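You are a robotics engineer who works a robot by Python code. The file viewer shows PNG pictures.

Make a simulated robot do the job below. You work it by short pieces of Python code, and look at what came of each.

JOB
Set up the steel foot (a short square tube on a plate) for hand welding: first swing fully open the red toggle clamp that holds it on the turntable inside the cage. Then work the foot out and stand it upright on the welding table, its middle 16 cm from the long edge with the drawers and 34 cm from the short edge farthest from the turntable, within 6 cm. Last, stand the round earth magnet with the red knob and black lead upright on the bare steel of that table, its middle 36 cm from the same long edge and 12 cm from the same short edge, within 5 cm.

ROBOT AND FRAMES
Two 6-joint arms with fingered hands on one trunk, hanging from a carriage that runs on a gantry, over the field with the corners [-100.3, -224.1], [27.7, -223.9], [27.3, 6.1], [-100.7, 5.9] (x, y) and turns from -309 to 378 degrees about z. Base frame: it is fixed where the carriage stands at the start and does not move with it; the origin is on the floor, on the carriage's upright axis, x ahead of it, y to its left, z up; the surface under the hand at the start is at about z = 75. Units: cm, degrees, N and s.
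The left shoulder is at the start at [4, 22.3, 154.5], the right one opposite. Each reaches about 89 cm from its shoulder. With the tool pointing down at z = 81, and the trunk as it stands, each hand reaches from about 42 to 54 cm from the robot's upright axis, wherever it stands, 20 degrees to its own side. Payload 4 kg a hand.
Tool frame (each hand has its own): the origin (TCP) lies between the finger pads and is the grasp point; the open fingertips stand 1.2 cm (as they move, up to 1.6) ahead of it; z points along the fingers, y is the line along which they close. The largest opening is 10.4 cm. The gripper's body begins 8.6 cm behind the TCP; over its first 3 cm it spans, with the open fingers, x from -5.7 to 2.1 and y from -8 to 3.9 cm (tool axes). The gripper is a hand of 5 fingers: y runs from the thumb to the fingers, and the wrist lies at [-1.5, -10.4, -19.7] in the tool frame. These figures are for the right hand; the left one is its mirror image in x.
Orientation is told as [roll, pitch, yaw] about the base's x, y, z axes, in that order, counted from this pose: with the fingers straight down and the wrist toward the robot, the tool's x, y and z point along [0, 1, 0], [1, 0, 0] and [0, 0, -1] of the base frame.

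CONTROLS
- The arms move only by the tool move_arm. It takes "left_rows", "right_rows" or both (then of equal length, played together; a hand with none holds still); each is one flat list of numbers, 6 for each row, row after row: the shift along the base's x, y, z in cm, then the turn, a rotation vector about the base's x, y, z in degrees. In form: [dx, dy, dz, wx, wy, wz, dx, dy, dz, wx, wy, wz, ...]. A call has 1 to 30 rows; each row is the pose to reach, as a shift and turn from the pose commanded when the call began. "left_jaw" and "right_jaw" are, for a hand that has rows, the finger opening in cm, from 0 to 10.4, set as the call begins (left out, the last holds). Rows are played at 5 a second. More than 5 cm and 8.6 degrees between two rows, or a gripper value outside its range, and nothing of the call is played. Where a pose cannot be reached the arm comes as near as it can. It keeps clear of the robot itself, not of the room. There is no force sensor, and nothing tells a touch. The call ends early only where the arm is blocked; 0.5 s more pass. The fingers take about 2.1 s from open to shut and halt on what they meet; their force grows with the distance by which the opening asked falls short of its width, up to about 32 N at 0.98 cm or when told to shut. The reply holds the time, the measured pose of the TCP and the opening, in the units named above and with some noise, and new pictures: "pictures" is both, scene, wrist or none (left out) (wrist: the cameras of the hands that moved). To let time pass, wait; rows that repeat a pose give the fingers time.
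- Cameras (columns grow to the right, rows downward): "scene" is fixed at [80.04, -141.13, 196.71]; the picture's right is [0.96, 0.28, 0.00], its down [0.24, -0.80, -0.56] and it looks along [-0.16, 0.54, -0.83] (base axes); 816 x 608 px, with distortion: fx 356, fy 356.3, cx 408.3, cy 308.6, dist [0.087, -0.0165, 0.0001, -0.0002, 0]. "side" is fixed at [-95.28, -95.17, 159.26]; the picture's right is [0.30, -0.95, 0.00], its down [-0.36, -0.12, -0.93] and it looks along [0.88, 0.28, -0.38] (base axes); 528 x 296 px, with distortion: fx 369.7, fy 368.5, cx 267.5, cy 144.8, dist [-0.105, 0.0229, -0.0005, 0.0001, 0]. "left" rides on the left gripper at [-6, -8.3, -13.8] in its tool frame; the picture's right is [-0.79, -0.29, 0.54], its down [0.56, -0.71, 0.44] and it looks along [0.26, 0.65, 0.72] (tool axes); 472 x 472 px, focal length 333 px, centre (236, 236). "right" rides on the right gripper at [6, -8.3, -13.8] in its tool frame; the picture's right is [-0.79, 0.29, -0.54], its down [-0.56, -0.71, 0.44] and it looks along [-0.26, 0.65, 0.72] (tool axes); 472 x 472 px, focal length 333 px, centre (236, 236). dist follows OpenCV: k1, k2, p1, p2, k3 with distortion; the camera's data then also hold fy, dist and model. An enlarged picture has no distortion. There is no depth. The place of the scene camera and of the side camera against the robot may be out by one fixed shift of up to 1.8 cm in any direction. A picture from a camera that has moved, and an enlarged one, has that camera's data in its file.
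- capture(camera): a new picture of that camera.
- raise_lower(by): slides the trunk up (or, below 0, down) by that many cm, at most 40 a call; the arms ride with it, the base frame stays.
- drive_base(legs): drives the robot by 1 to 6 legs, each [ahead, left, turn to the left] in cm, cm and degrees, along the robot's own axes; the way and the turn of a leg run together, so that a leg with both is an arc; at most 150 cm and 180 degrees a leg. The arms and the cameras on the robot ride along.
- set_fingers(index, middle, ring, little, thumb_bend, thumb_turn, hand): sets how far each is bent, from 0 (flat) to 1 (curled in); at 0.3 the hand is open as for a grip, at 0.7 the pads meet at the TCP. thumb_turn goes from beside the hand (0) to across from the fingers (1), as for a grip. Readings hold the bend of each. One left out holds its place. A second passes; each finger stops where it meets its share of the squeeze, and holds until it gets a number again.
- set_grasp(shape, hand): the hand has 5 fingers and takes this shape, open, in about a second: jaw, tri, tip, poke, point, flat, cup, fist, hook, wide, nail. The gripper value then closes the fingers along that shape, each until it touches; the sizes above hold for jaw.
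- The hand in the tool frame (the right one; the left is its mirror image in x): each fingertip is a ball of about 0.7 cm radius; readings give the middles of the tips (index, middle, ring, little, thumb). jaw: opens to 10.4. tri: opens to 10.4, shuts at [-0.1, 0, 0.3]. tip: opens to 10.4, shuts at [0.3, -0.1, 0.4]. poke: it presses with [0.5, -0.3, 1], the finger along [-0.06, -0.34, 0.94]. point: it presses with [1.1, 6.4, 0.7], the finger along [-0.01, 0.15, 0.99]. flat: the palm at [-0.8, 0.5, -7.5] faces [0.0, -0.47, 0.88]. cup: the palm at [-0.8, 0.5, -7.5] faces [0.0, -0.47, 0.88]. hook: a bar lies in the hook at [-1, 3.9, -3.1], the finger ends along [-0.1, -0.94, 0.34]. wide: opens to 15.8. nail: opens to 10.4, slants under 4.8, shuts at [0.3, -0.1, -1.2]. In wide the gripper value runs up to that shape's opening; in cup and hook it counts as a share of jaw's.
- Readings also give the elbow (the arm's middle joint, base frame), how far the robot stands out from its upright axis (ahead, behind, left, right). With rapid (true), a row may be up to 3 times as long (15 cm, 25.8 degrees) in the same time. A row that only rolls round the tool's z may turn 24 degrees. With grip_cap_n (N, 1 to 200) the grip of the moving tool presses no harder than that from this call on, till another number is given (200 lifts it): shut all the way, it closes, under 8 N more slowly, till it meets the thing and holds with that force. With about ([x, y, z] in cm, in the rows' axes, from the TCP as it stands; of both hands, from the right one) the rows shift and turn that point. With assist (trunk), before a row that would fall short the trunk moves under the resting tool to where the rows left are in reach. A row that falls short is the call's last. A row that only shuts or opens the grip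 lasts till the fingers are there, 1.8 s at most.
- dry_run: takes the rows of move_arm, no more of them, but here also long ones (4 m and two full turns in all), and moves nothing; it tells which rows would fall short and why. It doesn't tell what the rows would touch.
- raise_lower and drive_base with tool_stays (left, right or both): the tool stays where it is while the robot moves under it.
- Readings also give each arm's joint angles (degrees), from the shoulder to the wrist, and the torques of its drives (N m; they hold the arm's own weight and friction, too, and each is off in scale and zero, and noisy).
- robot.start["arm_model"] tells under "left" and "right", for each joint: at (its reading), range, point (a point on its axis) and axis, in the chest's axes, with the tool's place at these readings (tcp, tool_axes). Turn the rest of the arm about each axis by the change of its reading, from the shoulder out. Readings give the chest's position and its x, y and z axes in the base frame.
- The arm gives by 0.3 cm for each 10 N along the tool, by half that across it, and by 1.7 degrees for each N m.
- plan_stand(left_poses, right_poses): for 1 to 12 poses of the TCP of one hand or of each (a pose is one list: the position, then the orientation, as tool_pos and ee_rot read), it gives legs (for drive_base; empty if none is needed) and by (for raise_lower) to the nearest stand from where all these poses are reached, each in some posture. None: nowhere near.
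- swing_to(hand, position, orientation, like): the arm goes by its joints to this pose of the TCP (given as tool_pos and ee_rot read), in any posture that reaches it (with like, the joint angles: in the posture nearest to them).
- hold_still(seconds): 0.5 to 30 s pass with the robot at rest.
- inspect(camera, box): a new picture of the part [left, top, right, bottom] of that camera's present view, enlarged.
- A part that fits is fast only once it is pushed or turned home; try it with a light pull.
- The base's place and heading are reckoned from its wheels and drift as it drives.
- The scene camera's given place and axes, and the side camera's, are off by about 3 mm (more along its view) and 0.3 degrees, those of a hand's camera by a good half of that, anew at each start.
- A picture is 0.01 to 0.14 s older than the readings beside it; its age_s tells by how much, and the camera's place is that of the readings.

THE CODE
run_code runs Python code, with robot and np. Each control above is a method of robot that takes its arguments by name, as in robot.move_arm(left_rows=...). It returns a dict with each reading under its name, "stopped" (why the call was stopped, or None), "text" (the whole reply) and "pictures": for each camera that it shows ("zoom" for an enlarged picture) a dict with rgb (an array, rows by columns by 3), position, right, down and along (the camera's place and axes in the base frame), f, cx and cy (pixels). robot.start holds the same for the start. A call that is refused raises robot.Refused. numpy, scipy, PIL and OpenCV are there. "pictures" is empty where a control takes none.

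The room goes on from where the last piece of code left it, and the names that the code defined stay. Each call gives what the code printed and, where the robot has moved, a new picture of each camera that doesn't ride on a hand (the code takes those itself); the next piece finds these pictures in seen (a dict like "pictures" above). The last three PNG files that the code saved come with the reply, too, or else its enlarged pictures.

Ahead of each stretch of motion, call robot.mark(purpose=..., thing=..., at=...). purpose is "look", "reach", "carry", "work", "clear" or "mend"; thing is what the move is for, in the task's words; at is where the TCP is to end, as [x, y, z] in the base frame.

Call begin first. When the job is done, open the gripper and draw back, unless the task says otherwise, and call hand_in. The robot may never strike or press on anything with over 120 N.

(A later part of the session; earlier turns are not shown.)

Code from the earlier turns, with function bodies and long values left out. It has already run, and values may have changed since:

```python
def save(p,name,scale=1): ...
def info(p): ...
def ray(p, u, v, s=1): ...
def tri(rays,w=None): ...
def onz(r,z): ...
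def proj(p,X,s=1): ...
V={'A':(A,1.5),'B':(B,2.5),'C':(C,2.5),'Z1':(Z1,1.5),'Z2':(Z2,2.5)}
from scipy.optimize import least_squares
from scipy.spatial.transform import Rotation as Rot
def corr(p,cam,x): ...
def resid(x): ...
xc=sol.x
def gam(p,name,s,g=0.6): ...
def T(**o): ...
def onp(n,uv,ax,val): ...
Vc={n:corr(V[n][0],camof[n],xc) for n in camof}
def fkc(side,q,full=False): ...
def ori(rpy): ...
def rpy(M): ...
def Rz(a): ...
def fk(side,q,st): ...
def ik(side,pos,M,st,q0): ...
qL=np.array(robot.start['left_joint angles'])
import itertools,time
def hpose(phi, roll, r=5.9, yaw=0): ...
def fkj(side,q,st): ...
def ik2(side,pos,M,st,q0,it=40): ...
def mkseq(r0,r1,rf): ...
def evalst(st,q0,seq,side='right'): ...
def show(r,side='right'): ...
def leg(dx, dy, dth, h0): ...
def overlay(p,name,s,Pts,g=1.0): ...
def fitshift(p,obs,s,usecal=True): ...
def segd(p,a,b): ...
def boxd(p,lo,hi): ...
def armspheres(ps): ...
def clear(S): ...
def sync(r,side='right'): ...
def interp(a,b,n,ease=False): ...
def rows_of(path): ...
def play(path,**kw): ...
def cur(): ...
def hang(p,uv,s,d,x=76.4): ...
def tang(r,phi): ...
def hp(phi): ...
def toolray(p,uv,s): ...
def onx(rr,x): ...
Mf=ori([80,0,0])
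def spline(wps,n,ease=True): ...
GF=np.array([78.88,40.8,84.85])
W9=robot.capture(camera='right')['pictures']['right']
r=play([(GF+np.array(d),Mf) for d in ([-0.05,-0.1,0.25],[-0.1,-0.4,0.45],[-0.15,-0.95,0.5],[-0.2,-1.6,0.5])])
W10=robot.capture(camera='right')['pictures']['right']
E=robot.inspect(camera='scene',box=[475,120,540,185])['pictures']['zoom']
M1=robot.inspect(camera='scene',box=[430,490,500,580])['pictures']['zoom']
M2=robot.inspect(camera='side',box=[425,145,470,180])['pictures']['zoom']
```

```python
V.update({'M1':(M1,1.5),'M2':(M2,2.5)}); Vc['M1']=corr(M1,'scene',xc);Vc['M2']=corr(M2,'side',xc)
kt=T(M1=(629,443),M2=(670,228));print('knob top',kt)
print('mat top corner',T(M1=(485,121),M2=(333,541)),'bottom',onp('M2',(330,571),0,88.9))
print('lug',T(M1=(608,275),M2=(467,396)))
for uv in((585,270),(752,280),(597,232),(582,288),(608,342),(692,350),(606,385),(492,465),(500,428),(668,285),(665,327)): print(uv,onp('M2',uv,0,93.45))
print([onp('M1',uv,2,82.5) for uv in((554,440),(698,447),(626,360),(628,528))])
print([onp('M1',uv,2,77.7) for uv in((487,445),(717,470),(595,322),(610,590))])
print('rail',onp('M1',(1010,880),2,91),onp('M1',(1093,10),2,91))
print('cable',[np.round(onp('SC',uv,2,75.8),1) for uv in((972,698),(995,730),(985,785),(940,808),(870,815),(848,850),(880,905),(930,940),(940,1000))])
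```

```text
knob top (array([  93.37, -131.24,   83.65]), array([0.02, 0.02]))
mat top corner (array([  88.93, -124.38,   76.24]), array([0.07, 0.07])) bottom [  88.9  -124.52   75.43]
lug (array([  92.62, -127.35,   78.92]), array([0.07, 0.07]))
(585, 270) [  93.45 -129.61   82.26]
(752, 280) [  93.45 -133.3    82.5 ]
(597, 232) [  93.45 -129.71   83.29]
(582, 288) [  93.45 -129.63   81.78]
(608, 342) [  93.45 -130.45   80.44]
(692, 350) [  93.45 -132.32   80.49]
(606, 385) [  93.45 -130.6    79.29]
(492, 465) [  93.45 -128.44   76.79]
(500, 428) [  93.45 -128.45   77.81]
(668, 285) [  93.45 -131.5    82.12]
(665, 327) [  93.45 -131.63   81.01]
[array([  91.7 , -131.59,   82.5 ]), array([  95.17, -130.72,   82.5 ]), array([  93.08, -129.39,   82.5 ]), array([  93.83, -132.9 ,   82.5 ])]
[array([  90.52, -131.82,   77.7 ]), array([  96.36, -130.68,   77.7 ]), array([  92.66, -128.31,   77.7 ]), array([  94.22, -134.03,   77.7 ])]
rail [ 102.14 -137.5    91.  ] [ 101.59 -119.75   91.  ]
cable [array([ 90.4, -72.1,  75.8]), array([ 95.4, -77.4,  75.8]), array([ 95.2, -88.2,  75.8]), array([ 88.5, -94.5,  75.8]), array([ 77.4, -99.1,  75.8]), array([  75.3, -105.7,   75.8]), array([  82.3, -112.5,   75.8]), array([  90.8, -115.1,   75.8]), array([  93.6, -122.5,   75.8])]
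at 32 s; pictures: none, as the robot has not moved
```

```python
FT=np.array([57.7,-108.15]); MT=np.array([77.8,-130.05]); MG=np.array([93.42,-131.2])
fo=Mf.T@(np.array([78.94,41.49,77.57])-np.array([78.95,40.65,84.72]))  # foot bottom centre in the tool frame
print(fo)
def footpose(xy,yaw,zb): 
    M=ori([80,0,yaw]); return np.r_[xy,zb]-M@fo,M
def magpose(xy,yaw,z,roll=0):
    M=ori([roll,0,yaw]); return np.r_[xy,z]-M@np.array([-0.13,0,0.35]),M
def handspheres(p,M,side='right'):
    sx=1 if side=='right' else -1
    L=[((-1.8,-4,-12),4.2),((0,0,-8),2.6),((-3.5,0,-8),2.6),((0.8,4,-3),1.5),((-1,4.3,-3),1.5),((-4.8,4,-3),1.3),((0,-4.5,-4),1.8),((6,-8.3,-14.5),2.5)]
    return [(p+M@np.array([sx*a[0],a[1],a[2]]),r_) for a,r_ in L]
def leftclear(st):
    p,M,ps=fk('left',qL,st)
    S=armspheres(ps)+handspheres(p,M,'left')+[(p+M@np.array(a),1.2) for a in((-1,6.3,0),(5.5,6,-1.5),(0,-6,0))]
    c=np.array([st[0],st[1],st[3]]);Z=Rz(st[2])
    S+=[(c+Z@np.array([a,b,-9]),6) for a in(-12,9) for b in(-11,11)]
    return clear(S)
t0=time.time();res=[]
for x,y,h,z in itertools.product([5,12,19,26],[-105,-95,-85,-75,-65],[-10,5,20,35],[118.4,128,138]):
    st=[x,y,h,z]; lc=leftclear(st)
    if lc[0]<3: continue
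    bf=None
    for yaw in(-55,-70,-85,-100,-115):
        s=[footpose(FT,yaw,zb) for zb in(100,92,84,75.3)]
        e=evalst(st,np.array([20,10,0,90,20,-40,70.]),s)
        if not e: continue
        c=min(clear(armspheres(fk('right',q,st)[2])+handspheres(*ps_)) for q,ps_ in zip(e[2],s))
        sc_=min(e[0],15)/15+min(e[1],5)/5+min(c[0],1.5)/1.5
        if bf is None or sc_>bf[0]: bf=(round(sc_,2),yaw,round(e[0]),round(e[1],1),round(c[0],1),c[1])
    bm=None
    for yaw in(0,-20,-40,-60):
        s=[magpose(MG,yaw,92),magpose(MG,yaw,82.2),magpose(MT,yaw,86),magpose(MT,yaw,81.3),magpose(MT,yaw,95)]
        e=evalst(st,np.array([50,10,0,60,0,-70,30.]),s)
        if not e: continue
        c=min(clear(armspheres(fk('right',q,st)[2])) for q,ps_ in zip(e[2],s))
        sc_=min(e[0],15)/15+min(e[1],5)/5+min(c[0],5)/5
        if bm is None or sc_>bm[0]: bm=(round(sc_,2),yaw,round(e[0]),round(e[1],1),round(c[0],1),c[1])
    res.append((st,round(lc[0],1),bf,bm))
print(time.time()-t0)
np.set_printoptions(legacy='1.25')
both=[r_ for r_ in res if r_[2] and r_[3]]; both.sort(key=lambda r_:-r_[2][0]-r_[3][0])
for x in both[:12]: print(x)
print('foot only')
f=[r_ for r_ in res if r_[2]]; f.sort(key=lambda r_:-r_[2][0])
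for x in f[:12]: print(x)
print('mag only')
f=[r_ for r_ in res if r_[3]]; f.sort(key=lambda r_:-r_[3][0])
for x in f[:12]: print(x)
```

```text
[-6.9  -0.01  2.07]
28.338911056518555
foot only
([5, -75, -10, 138], 4.9, (2.09, -55, 10, 2.1, 1.7, 'table'), None)
([5, -65, -10, 138], 9.3, (2.08, -55, 11, 1.7, 1.7, 'table'), None)
([12, -65, -10, 138], 8.8, (1.88, -55, 5, 2.8, 1.7, 'table'), None)
([12, -75, -10, 138], 4.8, (1.58, -55, 4, 1.6, 1.7, 'table'), None)
mag only
([19, -105, 20, 138], 5.4, None, (3.0, -20, 34, 5.8, 5.2, 'endfence'))
([26, -85, 20, 138], 9.0, None, (2.76, -60, 33, 3.8, 5.4, 'endfence'))
([12, -105, 20, 128], 9.5, None, (2.6, -20, 22, 3.0, 6.9, 'endfence'))
([19, -95, 20, 138], 5.5, None, (2.16, -20, 24, 3.2, 2.6, 'endfence'))
([19, -105, 35, 138], 17.5, None, (1.77, -60, 10, 6.2, 0.4, 'endfence'))
([12, -95, 20, 118.4], 6.9, None, (1.72, -20, 20, 5.5, -1.4, 'bucket'))
([12, -105, 20, 118.4], 6.9, None, (1.3, 0, 16, 7.7, -3.5, 'bucket'))
([12, -105, 35, 128], 18.1, None, (1.29, -60, 1, 4.3, 1.7, 'endfence'))
([26, -105, 35, 138], 10.5, None, (0.94, -60, 7, 5.5, -2.7, 'endfence'))
([5, -105, 35, 118.4], 18.1, None, (0.52, -40, 8, 0.9, -1.1, 'bucket'))
([19, -105, 35, 128], 13.8, None, (-0.58, -60, 1, 1.7, -5.0, 'endfence'))
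at 32 s; pictures: none, as the robot has not moved
```

```python
def footspheres(p,M):
    c=p+M@fo; Rw=M@Mf.T
    return [(c+Rw@np.array([a,b,0.4]),0.5) for a in(-5,5) for b in(-3.4,3.4)]+[(c+Rw@np.array([0,0,9.]),2.6)]
def arcst(st0,lg,t):
    th=np.radians(lg[2]*t)
    Vm=np.array([[np.sin(th),-(1-np.cos(th))],[1-np.cos(th),np.sin(th)]])/th if abs(th)>1e-6 else np.eye(2)
    d=Rz(st0[2])[:2,:2]@Vm@np.array(lg[:2])*t
    return [st0[0]+d[0],st0[1]+d[1],st0[2]+lg[2]*t,st0[3]]
st=[8.0,3.0,48,118.3]
c0=cur()
wps=[c0,(np.array([78.65,37.5,85.1]),Mf),(np.array([78.5,34.,85.1]),Mf),(np.array([77.3,30.,85.3]),Mf),(np.array([74.8,26.0,87.0]),Mf),(np.array([72.8,23.8,92]),Mf),(np.array([71.5,22.5,100]),Mf),(np.array([71,22,109]),Mf)]
dense=spline(wps,400,False); P_=np.array([d[0] for d in dense]); sl=np.r_[0,np.cumsum(np.linalg.norm(np.diff(P_,axis=0),axis=1))]
steps=[0.6,1.0,1.2,1.4,1.5,1.7,2.0,2.3,2.6,3.0,3.3,3.5,3.5,3.3,2.8,2.0,1.0]; cs=np.cumsum(steps)/sum(steps)*sl[-1]
pathout=[dense[min(np.searchsorted(sl,s),399)] for s in cs]
q=np.array(r['right_joint angles'])
for p,M in pathout:
    q,e,m,sv=ik2('right',p,M,st,q); ps=fk('right',q,st)[2]
    c=p+M@fo-[0.2,0.05,0.15]
    dh=min(boxd(np.array([76,38.1,89.4])+t*np.array([0.4,-6.6,2.25]),c+[-1.9,-1.9,0],c+[1.9,1.9,10.8])-(0.75 if t>0.35 else 0.3) for t in np.linspace(0,1,15))
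    dp=min(boxd(np.array([76,38.1,89.4])+t*np.array([0.4,-6.6,2.25]),c+[-5,-3.4,0],c+[5,3.4,0.8])-0.75 for t in np.linspace(0,1,15))
    print(p,q,round(sv,1),np.round(clear(armspheres(ps)+handspheres(p,M))[0],1),'handle',round(dh,1),round(dp,1))
qc=q.copy(); pc=pathout[-1][0]
yaw=-42; h2=48+yaw
relf=Rz(-48)@(pc+Mf@fo-[st[0],st[1],0]); b2=FT-(Rz(h2)@(relf+[3,0,0]))[:2]; print('stand2',b2,h2)
lg2=leg(b2[0]-st[0],b2[1]-st[1],yaw,48);print(lg2)
for t in np.linspace(0,1,11):
    s=arcst(st,lg2,t); p,M,ps=fk('right',qc,s)
    print(np.round(s,1),p,clear(armspheres(ps)+handspheres(p,M)+footspheres(p,M)),leftclear(s))
s2=[b2[0],b2[1],h2,118.3];q=qc.copy()
for zb in(101,94,87,80,75.3):
    p,M=footpose(FT,yaw,zb); q,e,m,sv=ik2('right',p,M,s2,q); print(p,q,round(sv,1),clear(armspheres(fk('right',q,s2)[2])),clear(handspheres(p,M)))
```

```text
[78.67 38.46 85.2 ] [ 24.59   7.63   0.    72.89  30.74 -17.01  60.17] 4.8 4.6 handle 0.6 9.9
[78.65 37.44 85.1 ] [ 23.18   8.61   0.    74.62  31.4  -17.34  60.52] 4.9 4.4 handle 0.7 10.1
[78.61 36.22 85.1 ] [ 21.51   9.82   0.    76.76  31.92 -17.79  61.27] 5.0 4.0 handle 0.6 10.1
[78.55 34.81 85.1 ] [ 19.57  11.26   0.    79.13  32.53 -18.15  62.19] 5.1 3.7 handle 0.8 10.1
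[78.4  33.24 85.11] [ 17.32  12.87   0.    81.76  33.01 -18.4   63.45] 5.2 3.7 handle 0.9 10.1
[77.93 31.59 85.18] [ 14.55  14.43   0.    84.95  32.63 -18.57  65.55] 5.4 3.2 handle 1.2 10.2
[77.17 29.7  85.34] [ 11.11  16.18   0.    88.8   31.53 -18.6   68.6 ] 5.5 2.2 handle 1.6 10.6
[76.03 27.71 85.93] [  7.08  18.04   0.    93.63  28.8  -18.82  73.43] 5.9 2.1 handle 1.7 10.7
[74.68 25.85 87.15] [  2.99  20.03   0.    99.08  24.61 -19.54  79.8 ] 6.5 2.5 handle 2.4 10.1
[73.5  24.52 89.64] [  0.04  22.4    0.   105.09  19.69 -21.98  87.29] 7.6 3.3 handle 3.7 8.2
[72.62 23.61 92.78] [ -1.59  25.26   0.   110.83  15.99 -25.56  94.08] 9.0 4.5 handle 4.9 5.8
[71.96 22.95 96.22] [ -2.17  28.72   0.   116.1   13.74 -29.75 100.08] 10.2 5.8 handle 5.7 4.0
[71.52 22.52 99.76] [ -1.65  32.57   0.   120.62  12.93 -34.21 105.18] 9.4 6.6 handle 6.3 4.1
[ 71.25  22.25 103.09] [ -0.31  36.43   0.   124.17  13.28 -38.43 109.31] 7.9 7.4 handle 7.7 5.8
[ 71.08  22.08 105.99] [  1.43  39.93   0.   126.79  14.3  -42.02 112.51] 6.7 8.5 handle 9.6 8.0
[ 71.01  22.01 108.06] [  3.15  42.29   0.   128.33  15.53 -44.61 114.34] 6.1 9.5 handle 11.2 9.8
[ 71.  22. 109.] [  4.1   43.27   0.   128.92  16.25 -45.83 114.98] 5.8 10.0 handle 11.9 10.6
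stand2 [ -5.37 -81.06] 6
[-51.21355649430005, -70.39288911456985, -42.0]
[  8.    3.   48.  118.3] [ 71.  22. 109.] (9.956804745593468, 'torch') (33.13533056718797, 'table')
[  9.5  -5.6  43.8 118.3] [ 73.71   8.76 109.  ] (10.976221471501802, 'torch') (32.46614273399325, 'table')
[ 10.3 -14.2  39.6 118.3] [ 75.45  -4.64 109.  ] (3.029777931606965, 'welder') (32.149234404146505, 'table')
[ 10.6 -22.9  35.4 118.3] [ 76.2  -18.14 109.  ] (-4.835128801587551, 'welder') (25.887070818229525, 'table')
[ 10.2 -31.6  31.2 118.3] [ 75.96 -31.65 109.  ] (-3.539100112989007, 'welder') (20.26158664377235, 'table')
[  9.1 -40.3  27.  118.3] [ 74.73 -45.11 109.  ] (-1.4945512953690638, 'welder') (16.425757525292635, 'drawers')
[  7.4 -48.8  22.8 118.3] [ 72.52 -58.44 109.  ] (0.8543870025550895, 'welder') (13.655338273299009, 'drawers')
[  5.1 -57.2  18.6 118.3] [ 69.34 -71.57 109.  ] (7.750000980020104, 'welder') (12.686721510289882, 'drawers')
[  2.2 -65.4  14.4 118.3] [ 65.2  -84.44 109.  ] (7.750003690420613, 'welder') (12.434005116925992, 'drawers')
[ -1.3 -73.4  10.2 118.3] [ 60.13 -96.97 109.  ] (13.69334132727361, 'welder') (12.898546444467648, 'drawers')
[ -5.4 -81.1   6.  118.3] [  54.16 -109.09  109.  ] (14.23102474422086, 'endfence') (14.077850420284218, 'drawers')
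[  57.15 -108.78  108.15] [ 10.63  35.04   0.   123.63  19.41 -48.15 104.23] 8.7 (18.39333223168616, 'endfence') (25.68104969664215, 'endfence')
[  57.15 -108.78  101.15] [  4.2   30.22   0.   118.51  16.45 -37.98 100.17] 11.0 (20.50239593848505, 'endfence') (20.4438673185422, 'table')
[  57.15 -108.78   94.15] [  0.33  25.28   0.   111.43  16.45 -28.03  93.92] 9.6 (16.343964873303033, 'table') (5.77933673107894, 'bucket')
[  57.15 -108.78   87.15] [ -1.3   21.09   0.   102.84  21.18 -18.64  84.21] 6.6 (9.3439690256353, 'table') (5.626644464329059, 'bucket')
[  57.15 -108.78   82.45] [ -1.29  19.08   0.    96.62  29.66 -13.17  73.36] 4.7 (4.643960725274238, 'table') (1.7438673185421976, 'table')
at 32 s; pictures: none, as the robot has not moved
```

```python
print(robot.dry_run(right_rows=rows_of(pathout))['text'])
robot.mark(purpose='work',thing='steel foot',at=[71.,22.,109.])
r=play(pathout); print(r['right_fingertips'])
W11=robot.capture(camera='right')['pictures']['right']; gam(W11,'r.png',2.4,0.8)
E=robot.inspect(camera='scene',box=[440,100,550,200])['pictures']['zoom']; save(E,'z1.png',1.3)
```

```text
every row is in reach
right fingertips at the last pose, as now bent (base frame): [[73.5, 22.5, 109.7], [73.5, 22.1, 107.9], [73.6, 21.4, 106.2], [72.9, 19.9, 104.6], [68.6, 22.2, 108.7]]
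stopped None t 35.7 pos [71.01, 21.89, 109.08] rot [79.8, 0.1, 0.0] open 2.8
 q [4.0, 43.9, 0.0, 128.8, 16.5, -45.7, 115.3] tq [17.42, 11.24, 0.9, 10.42, -1.71, 2.14, 0.24] elbow [47.95, -21.45, 94.25] base [8.22, 3.2, 48.2] chest [7.99, 2.94, 118.28]
 err [ 0.01 -0.11  0.08] [-0.2  0.1  0. ]
[[0.75, 2.44, 0.37], [-0.97, 2.53, 0.46], [-2.78, 2.48, 0.03], [-4.76, 1.88, -1.15], [0.05, -2.5, 0.3]]
at 36 s; pictures: scene, side, r.png, z1.png
```

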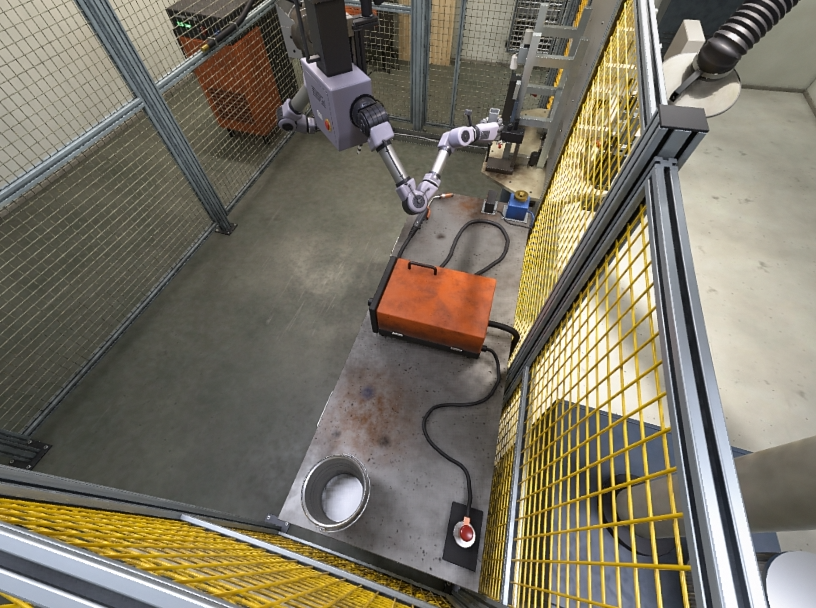

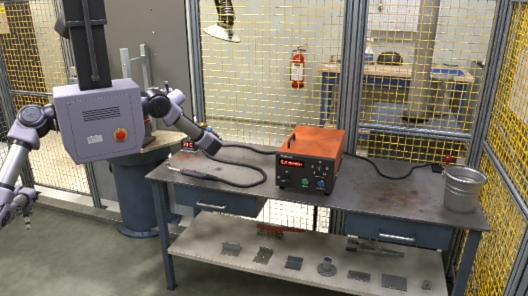

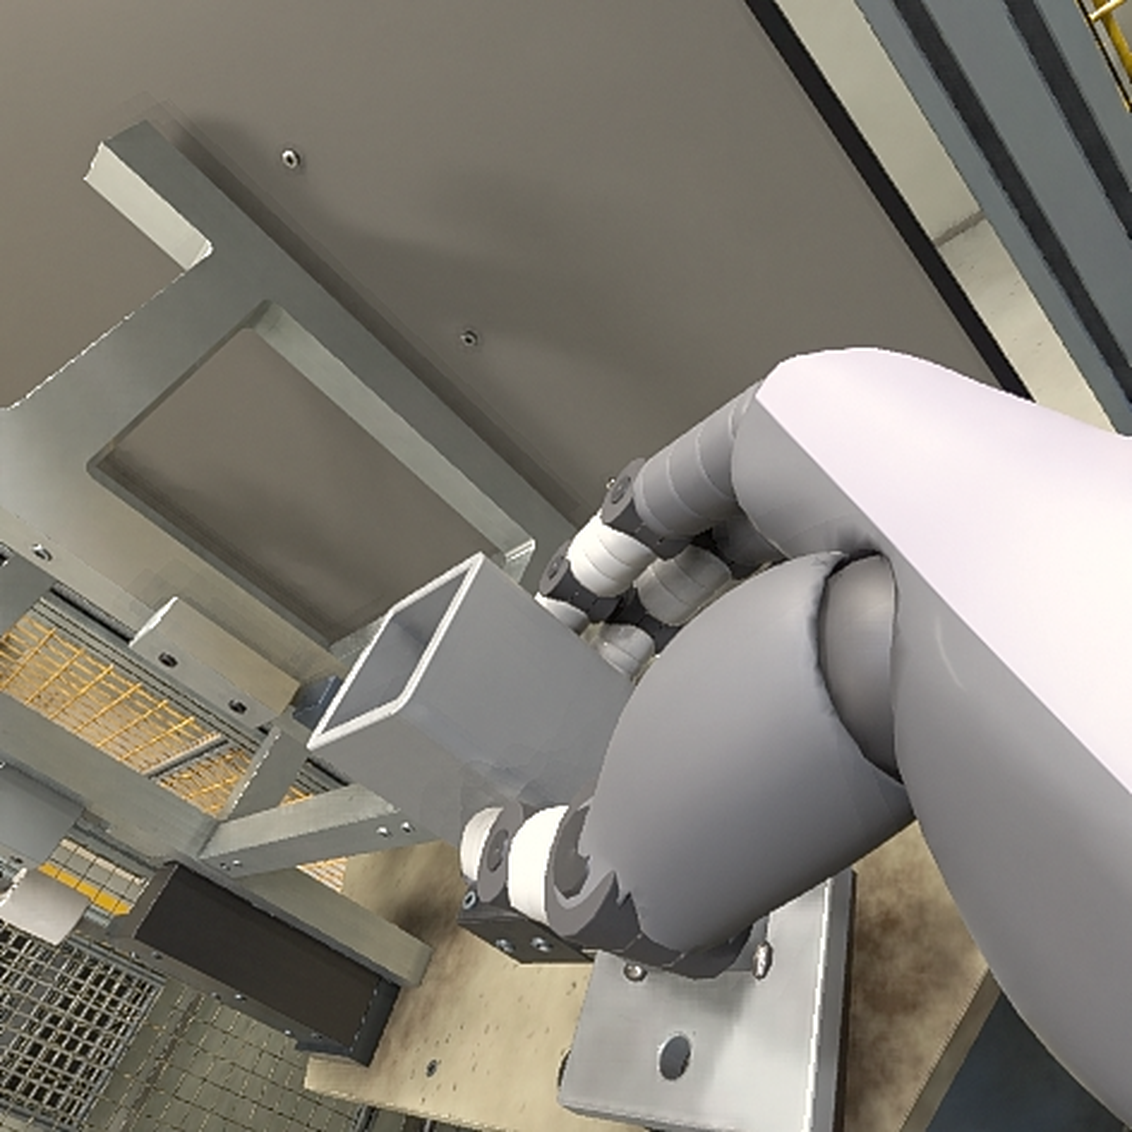

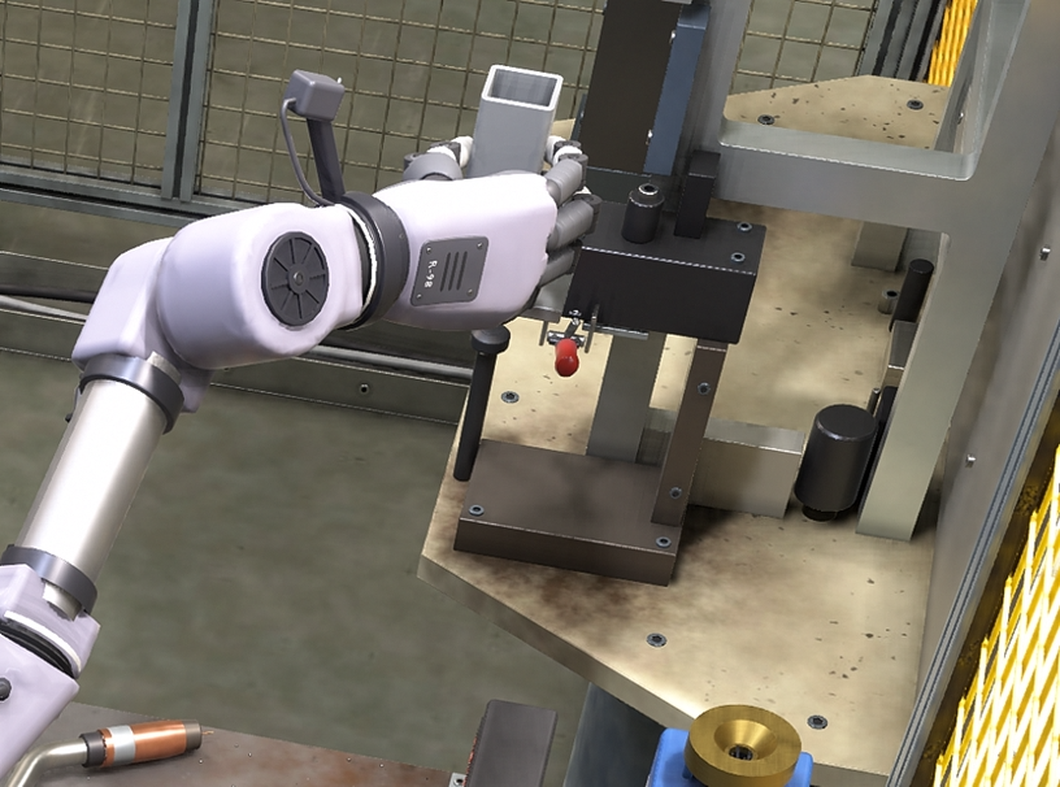

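```python
qc=np.array(r['right_joint angles']); st=[8.0,2.95,48,118.3]
def drivecheck(st,stands,q,extra=True,n=12,verbose=False):
    s=st; legs=[];best=(999,'');L=0
    for x,y,h in stands:
        lg=leg(x-s[0],y-s[1],h-s[2],s[2]); legs.append(lg); L+=np.hypot(lg[0],lg[1])
        for t in np.linspace(0,1,n):
            s_=arcst(s,lg,t); p,M,ps=fk('right',q,s_)
            c=min(clear(armspheres(ps)+handspheres(p,M)+(footspheres(p,M) if extra else [])),leftclear(s_)); best=min(best,c)
            if verbose: print(np.round(s_,1),p,ps[3],c)
        s=s_
    return best,L,legs
res=[]
for x,y,h in itertools.product([-12,-8,-4],[-15,-25,-35],[48,40,32,24]):
    b,L,legs=drivecheck(st,[(x,y,h),(b2[0],b2[1],h2)],qc); res.append((round(b[0],1),b[1],round(L),x,y,h))
for x in sorted(res,key=lambda a:(-min(a[0],7.5),a[2]))[:8]: print(x)
```

```text
(4.3, 'whandle', 88, -4, -15, 32)
(4.3, 'whandle', 89, -8, -25, 40)
(4.3, 'whandle', 91, -8, -15, 32)
(4.3, 'whandle', 95, -12, -15, 48)
(4.2, 'whandle', 87, -4, -25, 32)
(4.2, 'whandle', 87, -4, -25, 24)
(4.2, 'whandle', 88, -4, -15, 24)
(4.2, 'whandle', 89, -8, -25, 32)
at 36 s; pictures: none, as the robot has not moved
```

```python
b,L,legs=drivecheck(st,[(-8,-22,36),(b2[0],b2[1],h2)],qc,verbose=True,n=7); print(b,L,legs)
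assert b[0]>4
tp,_=footpose(FT,yaw,75.3)
robot.mark(purpose='carry',thing='steel foot',at=[float(v) for v in tp])
r=robot.drive_base(legs=legs); show(r); sync(r); print(r['right_fingertips'])
W12=robot.capture(camera='right')['pictures']['right']; gam(W12,'r.png',2.4,0.8)
E=robot.inspect(camera='scene',box=[250,340,450,540])['pictures']['zoom']; save(E,'z1.png',1.5)
F=robot.inspect(camera='side',box=[330,70,500,240])['pictures']['zoom']; save(F,'z2.png',2.5)
```

```text
[  8.    3.   48.  118.3] [ 71.12  21.86 108.99] [ 48.16 -21.43  93.77] (10.248785255449858, 'torch')
[  5.7  -1.4  46.  118.3] [ 69.45  15.27 108.99] [ 44.99 -27.2   93.77] (11.348241275138705, 'torch')
[  3.3  -5.7  44.  118.3] [ 67.54   8.73 108.99] [ 41.61 -32.86  93.77] (12.310960763871684, 'torch')
[  0.7  -9.9  42.  118.3] [ 65.41   2.27 108.99] [ 38.04 -38.39  93.77] (10.064099887668561, 'welder')
[ -2.1 -14.1  40.  118.3] [ 63.05  -4.12 108.99] [ 34.29 -43.8   93.77] (8.101900069405763, 'welder')
[ -5.  -18.1  38.  118.3] [ 60.47 -10.42 108.99] [ 30.34 -49.07  93.77] (8.490247808925215, 'welder')
[ -8.  -22.   36.  118.3] [ 57.68 -16.62 108.99] [ 26.21 -54.2   93.77] (9.298266595061056, 'welder')
[ -8.  -22.   36.  118.3] [ 57.68 -16.62 108.99] [ 26.21 -54.2   93.77] (9.298266595061056, 'welder')
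[ -5.4 -31.6  31.  118.3] [ 60.48 -31.99 108.99] [ 25.86 -66.68  93.77] (7.690744725387482, 'welder')
[ -3.7 -41.4  26.  118.3] [ 61.94 -47.54 108.99] [ 24.43 -79.08  93.77] (4.728961656964752, 'whandle')
[ -2.8 -51.4  21.  118.3] [ 62.03 -63.16 108.99] [ 21.92 -91.31  93.77] (4.229113383762439, 'whandle')
[ -2.8 -61.3  16.  118.3] [ 60.77 -78.73 108.99] [  18.35 -103.28   93.77] (7.718330364127411, 'welder')
[ -3.6 -71.2  11.  118.3] [ 58.15 -94.13 108.99] [  13.75 -114.89   93.77] (11.506968832471761, 'welder')
[ -5.4 -81.1   6.  118.3] [  54.2  -109.24  108.99] [   8.16 -126.05   93.77] (13.950835916138942, 'endfence')
(4.229113383762439, 'whandle') 89.49211345428583 [[-28.637437919432813, -7.849712784901892, -12.0], [-18.924814755855408, -56.724699428105204, -30.0]]
stopped None t 41.2 pos [55.08, -107.87, 109.02] rot [79.8, 0.1, -41.2] open 2.8
 q [4.0, 43.9, 0.0, 128.8, 16.5, -45.6, 115.3] tq [18.33, 11.17, 0.86, 10.77, -1.67, 1.97, 0.23] elbow [9.14, -125.75, 93.54] base [-5.39, -80.6, 6.6] chest [-5.02, -80.59, 118.25]
[[0.75, 2.44, 0.37], [-0.97, 2.53, 0.46], [-2.78, 2.48, 0.03], [-4.76, 1.88, -1.15], [0.05, -2.5, 0.3]]
at 41 s; pictures: scene, side, r.png, z1.png, z2.png
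```

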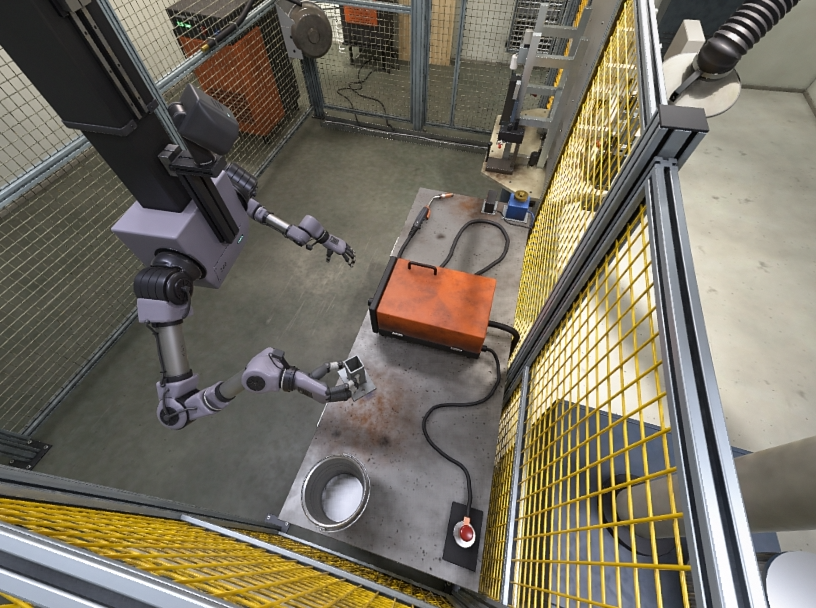

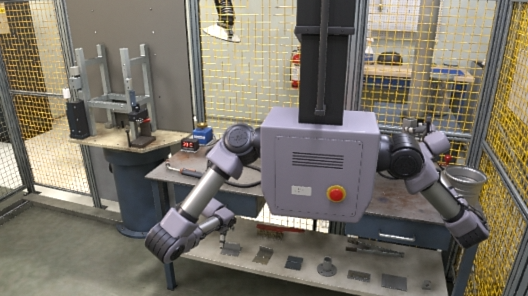

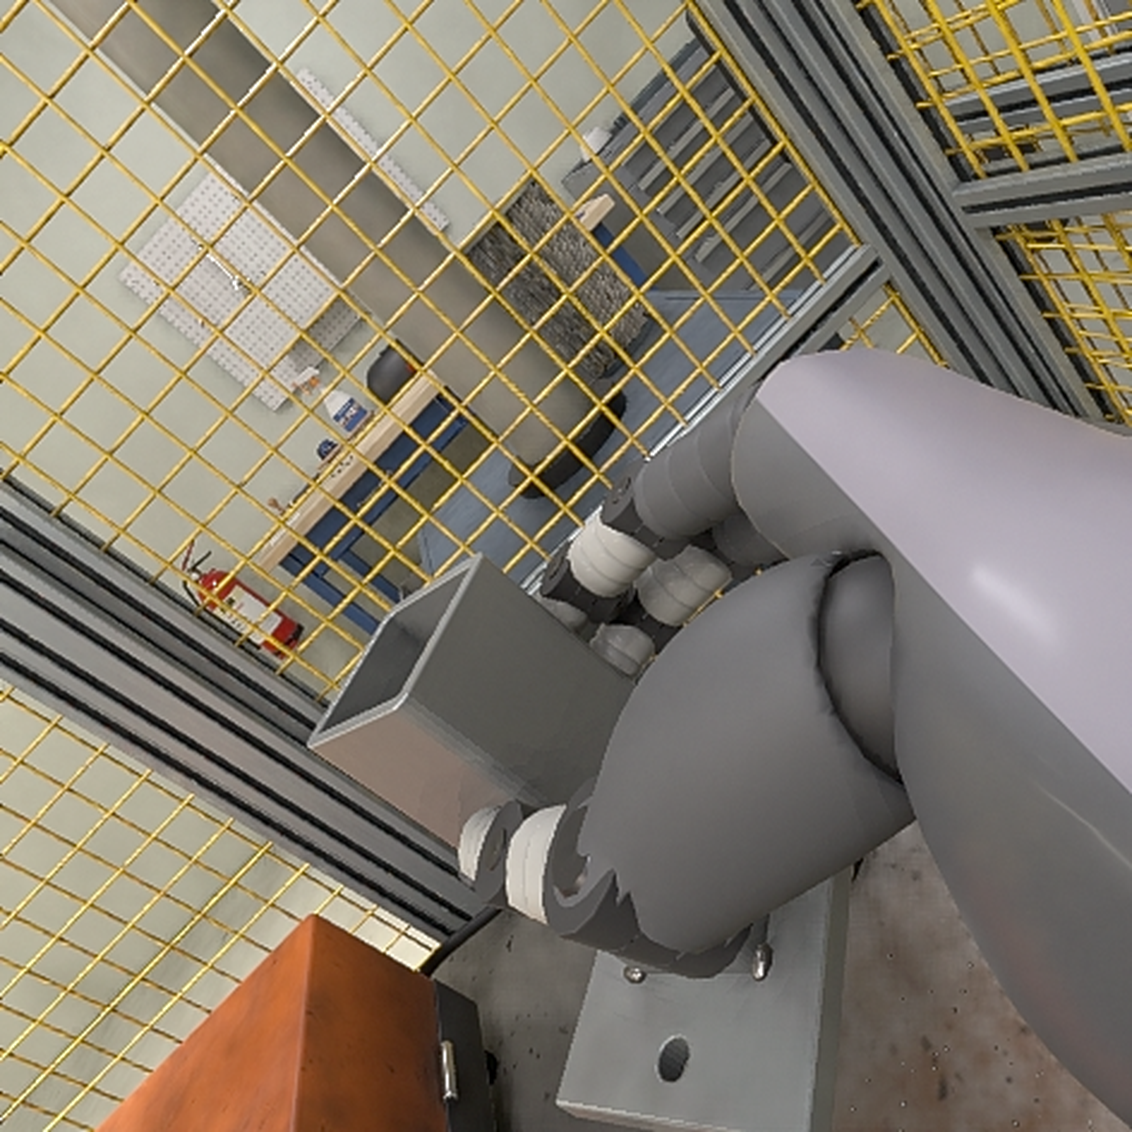

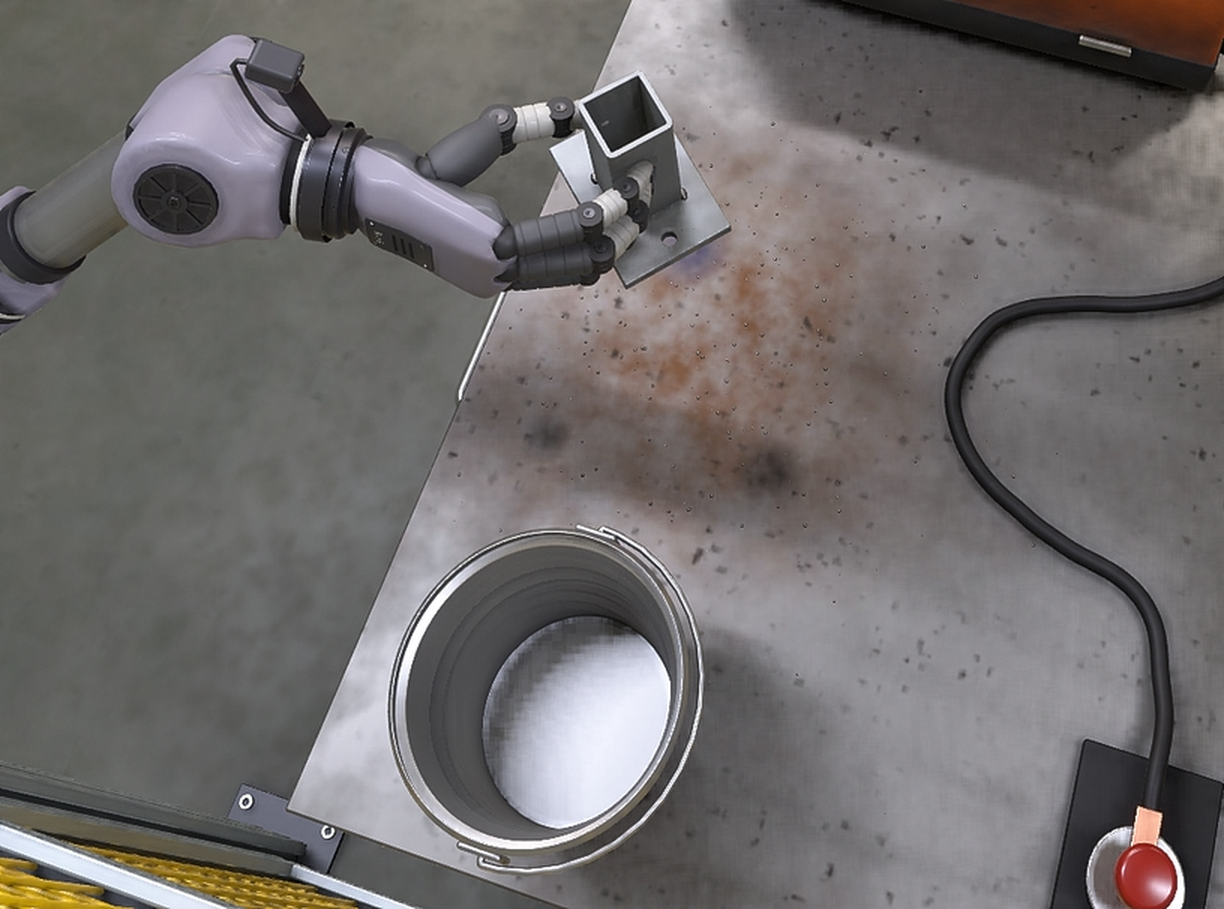

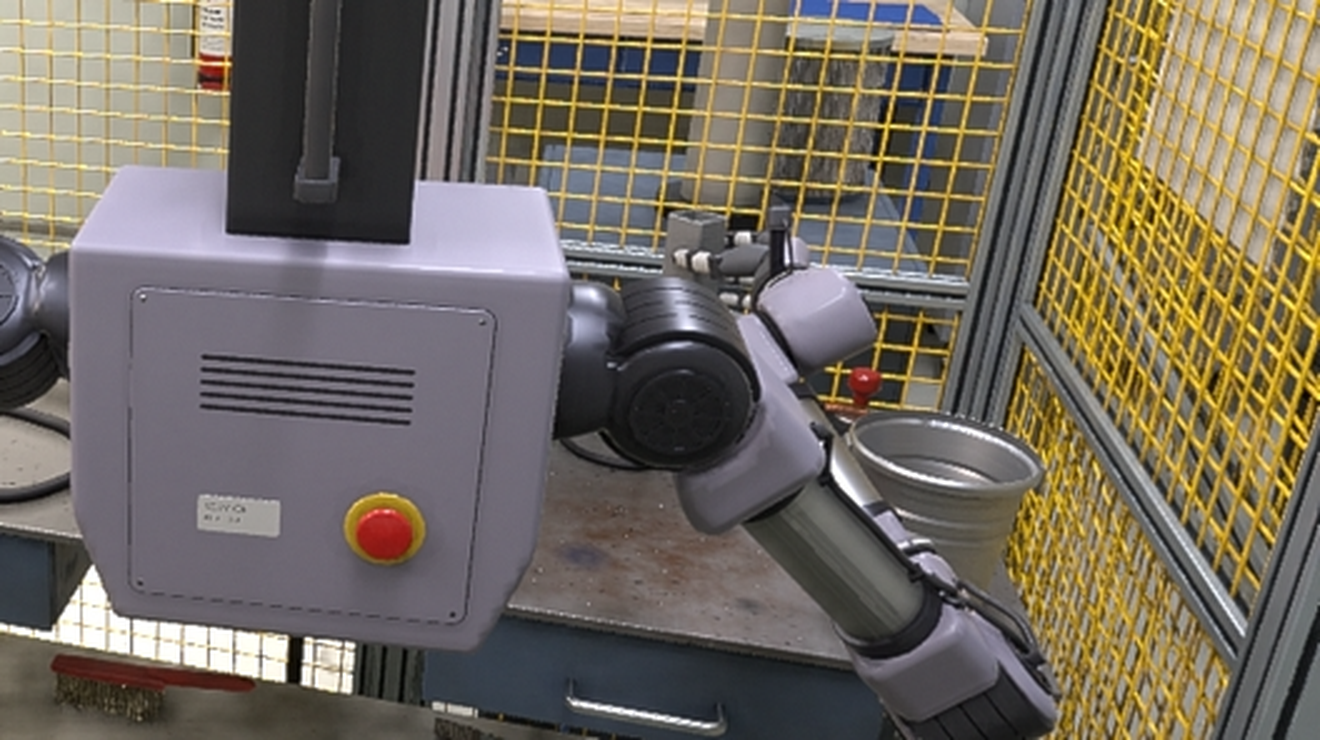

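```python
def pnp(items,x0R,x0t):
    def f(x):
        Rm=Rot.from_rotvec(x[:3]).as_matrix()@x0R
        return np.concatenate([proj(p,x0t+x[3:]+Rm@np.array(X),s)[0]-uv for p,s,X,uv in items])
    so=least_squares(f,np.zeros(6)); return Rot.from_rotvec(so.x[:3]).as_matrix()@x0R,x0t+so.x[3:],np.sqrt(np.mean(so.fun**2))
a_=1.86;ht=10.8
it=[((-a_,-a_,ht),(403,706)),((a_,-a_,ht),(479,554)),((-a_,a_,ht),(309,746)),((a_,a_,ht),(395,607)),((-3.79,0,0.8),(673,1059)),((-4.98,3.4,0.78),(556,1103)),((-2.1,1.75,0.9),(633,973)),((-1.82,-1.95,0.9),(761,961))]
tp=np.array(r['right_tool_pos']);Mm=ori(r['right_ee_rot'])
Rf,tf,e=pnp([(W12,2.4,X,uv) for X,uv in it],Rz(-41),tp+Mm@fo); print('hand cam',Rot.from_matrix(Rf).as_euler('xyz',degrees=True),tf,e,'pred',tp+Mm@fo)
Ec=corr(E,'scene',xc);Fc=corr(F,'side',xc)
it2=[(Ec,1.5,(-a_,a_,ht),(639,72)),(Ec,1.5,(a_,a_,ht),(672,124)),(Ec,1.5,(a_,-a_,ht),(609,156)),(Ec,1.5,(-a_,-a_,ht),(577,102)),(Ec,1.5,(4.98,3.42,.78),(731,227)),(Ec,1.5,(4.98,-3.42,.78),(626,285)),(Ec,1.5,(-4.98,-3.42,.78),(550,147)),(Ec,1.5,(3.79,0,.8),(669,240)),
 (Fc,2.5,(-a_,a_,ht),(670,213)),(Fc,2.5,(a_,-a_,ht),(724,216)),(Fc,2.5,(-a_,-a_,ht),(699,220))]
Rg,tg,e=pnp(it2,Rz(-41),tp+Mm@fo); print('fixed cams',Rot.from_matrix(Rg).as_euler('xyz',degrees=True),tg,e)
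# same fit on the picture taken when the foot still stood in the nest
it0=[((-3.79,0,0.8),(669,1053)),((-4.98,3.4,0.78),(555,1087)),((-2.1,1.75,0.9),(628,967)),((-1.82,-1.95,0.9),(757,958))]
print([np.round(proj(W9,np.array([78.94,41.49,77.57])+np.array(X),2.4)[0]-uv,1) for X,uv in it0])
V['E']=(E,1.5);Vc['E']=Ec
print('table corner',onp('E',(287,808),2,75.2),onp('E',(632,0),2,75.2),onp('E',(560,905),2,75.2))
```

```text
hand cam [ -1.62   0.78 -42.12] [  55.17 -107.31  101.83] 1.9482111541081313 pred [  55.6  -107.24  101.87]
fixed cams [ -2.35   0.94 -41.88] [  55.46 -106.85  101.89] 1.1687781546288347
[array([  5.2, -10.7]), array([1.5, 0.9]), array([ 3.5, -5.3]), array([-0.1, -9.9])]
table corner [  41.79 -142.08   75.2 ] [ 41.65 -81.87  75.2 ] [  60.24 -142.03   75.2 ]
at 41 s; pictures: none, as the robot has not moved
```

```python
dm=tf-tg  # robot frame minus map
fo2=Mm.T@(tf-tp); Rin=Mm.T@Rf
Mpl=Rz(-42.5)@Rin.T; print(rpy(Mpl))
FT=np.array([57.72,-108.05])
def fp2(zb): return (np.r_[FT+dm[:2],zb]-Mpl@fo2,Mpl)
c0=cur(); above=fp2(77.3)
path=spline([c0,(fp2(92)[0]+[-0.7,0.3,0],Mpl),fp2(83),above],11,True)[:-1]+[fp2(77.0),fp2(76.1),fp2(75.55),fp2(75.25),fp2(75.05)]
q=np.array(r['right_joint angles']);s2=[-5.02,-80.59,6.8,118.25]
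for p,M in path:
    q,e,m,sv=ik2('right',p,M,s2,q); print(p,q,round(sv,1),np.round(clear(armspheres(fk('right',q,s2)[2]))[0],1))
print(robot.dry_run(right_rows=rows_of(path))['text'])
robot.mark(purpose='carry',thing='steel foot',at=[float(v) for v in path[-1][0]])
r=play(path); print(r['right_fingertips'])
W13=robot.capture(camera='right')['pictures']['right']; gam(W13,'r.png',2.4,0.8)
F=robot.inspect(camera='side',box=[370,160,460,230])['pictures']['zoom']; save(F,'z2.png',2.5)
```

```text
[ 81.41  -0.71 -41.6 ]
[  55.29 -108.04  107.72] [  3.37  41.94   0.   127.31  15.72 -43.81 113.73] 6.4 15.4
[  55.58 -108.27  105.87] [  1.85  40.     0.   125.27  14.39 -40.45 112.44] 7.0 16.2
[  55.91 -108.52  103.6 ] [  0.34  37.6    0.   122.64  13.19 -36.49 110.61] 7.9 17.3
[  56.23 -108.74  101.01] [ -0.95  34.97   0.   119.56  12.49 -32.34 108.18] 8.8 18.5
[  56.52 -108.9    98.24] [ -1.91  32.35   0.   116.27  12.61 -28.42 105.06] 9.1 19.7
[  56.82 -109.03   95.4 ] [ -2.51  29.85   0.   112.7   13.53 -24.63 101.35] 8.6 17.1
[  57.05 -109.12   92.6 ] [ -2.87  27.6    0.   109.11  15.14 -21.    97.26] 7.6 9.6
[  57.13 -109.15   89.99] [ -3.18  25.7    0.   105.84  17.31 -17.71  92.99] 6.6 9.2
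[  57.13 -109.15   87.69] [ -3.36  24.2    0.   102.98  20.12 -14.95  88.53] 5.7 9.2
[  57.13 -109.15   85.81] [ -3.36  23.14   0.   100.64  23.41 -12.84  84.07] 5.0 7.5
[  57.13 -109.15   84.18] [ -3.27  22.36   0.    98.63  27.22 -11.17  79.4 ] 4.4 5.9
[  57.13 -109.15   83.28] [ -3.19  22.01   0.    97.53  29.81 -10.32  76.41] 4.1 5.0
[  57.13 -109.15   82.73] [-3.12 21.82  0.   96.87 31.58 -9.83 74.42] 3.9 4.5
[  57.13 -109.15   82.43] [-3.09 21.72  0.   96.51 32.57 -9.57 73.32] 3.8 4.2
[  57.13 -109.15   82.23] [-3.06 21.67  0.   96.28 33.31 -9.4  72.52] 3.7 4.0
every row is in reach
right fingertips at the last pose, as now bent (base frame): [[59.2, -110.4, 82.9], [59.1, -110.6, 81.1], [58.6, -111.1, 79.4], [57.2, -111.8, 77.7], [55.4, -107.3, 82.1]]
stopped None t 44.5 pos [56.97, -109.16, 82.26] rot [81.5, -0.5, -41.5] open 2.8
 q [-3.4, 21.8, 0.0, 96.5, 33.4, -9.3, 72.8] tq [14.46, 7.73, 0.97, 14.93, -1.03, 1.81, 0.05] elbow [4.33, -114.68, 86.31] base [-5.39, -80.61, 6.6] chest [-5.01, -80.64, 118.25]
 err [-0.16 -0.01  0.03] [0.21 0.1  0.1 ]
[[0.75, 2.44, 0.37], [-0.97, 2.53, 0.46], [-2.78, 2.48, 0.03], [-4.76, 1.88, -1.15], [-0.09, -2.41, 0.29]]
at 45 s; pictures: scene, side, r.png, z2.png
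```

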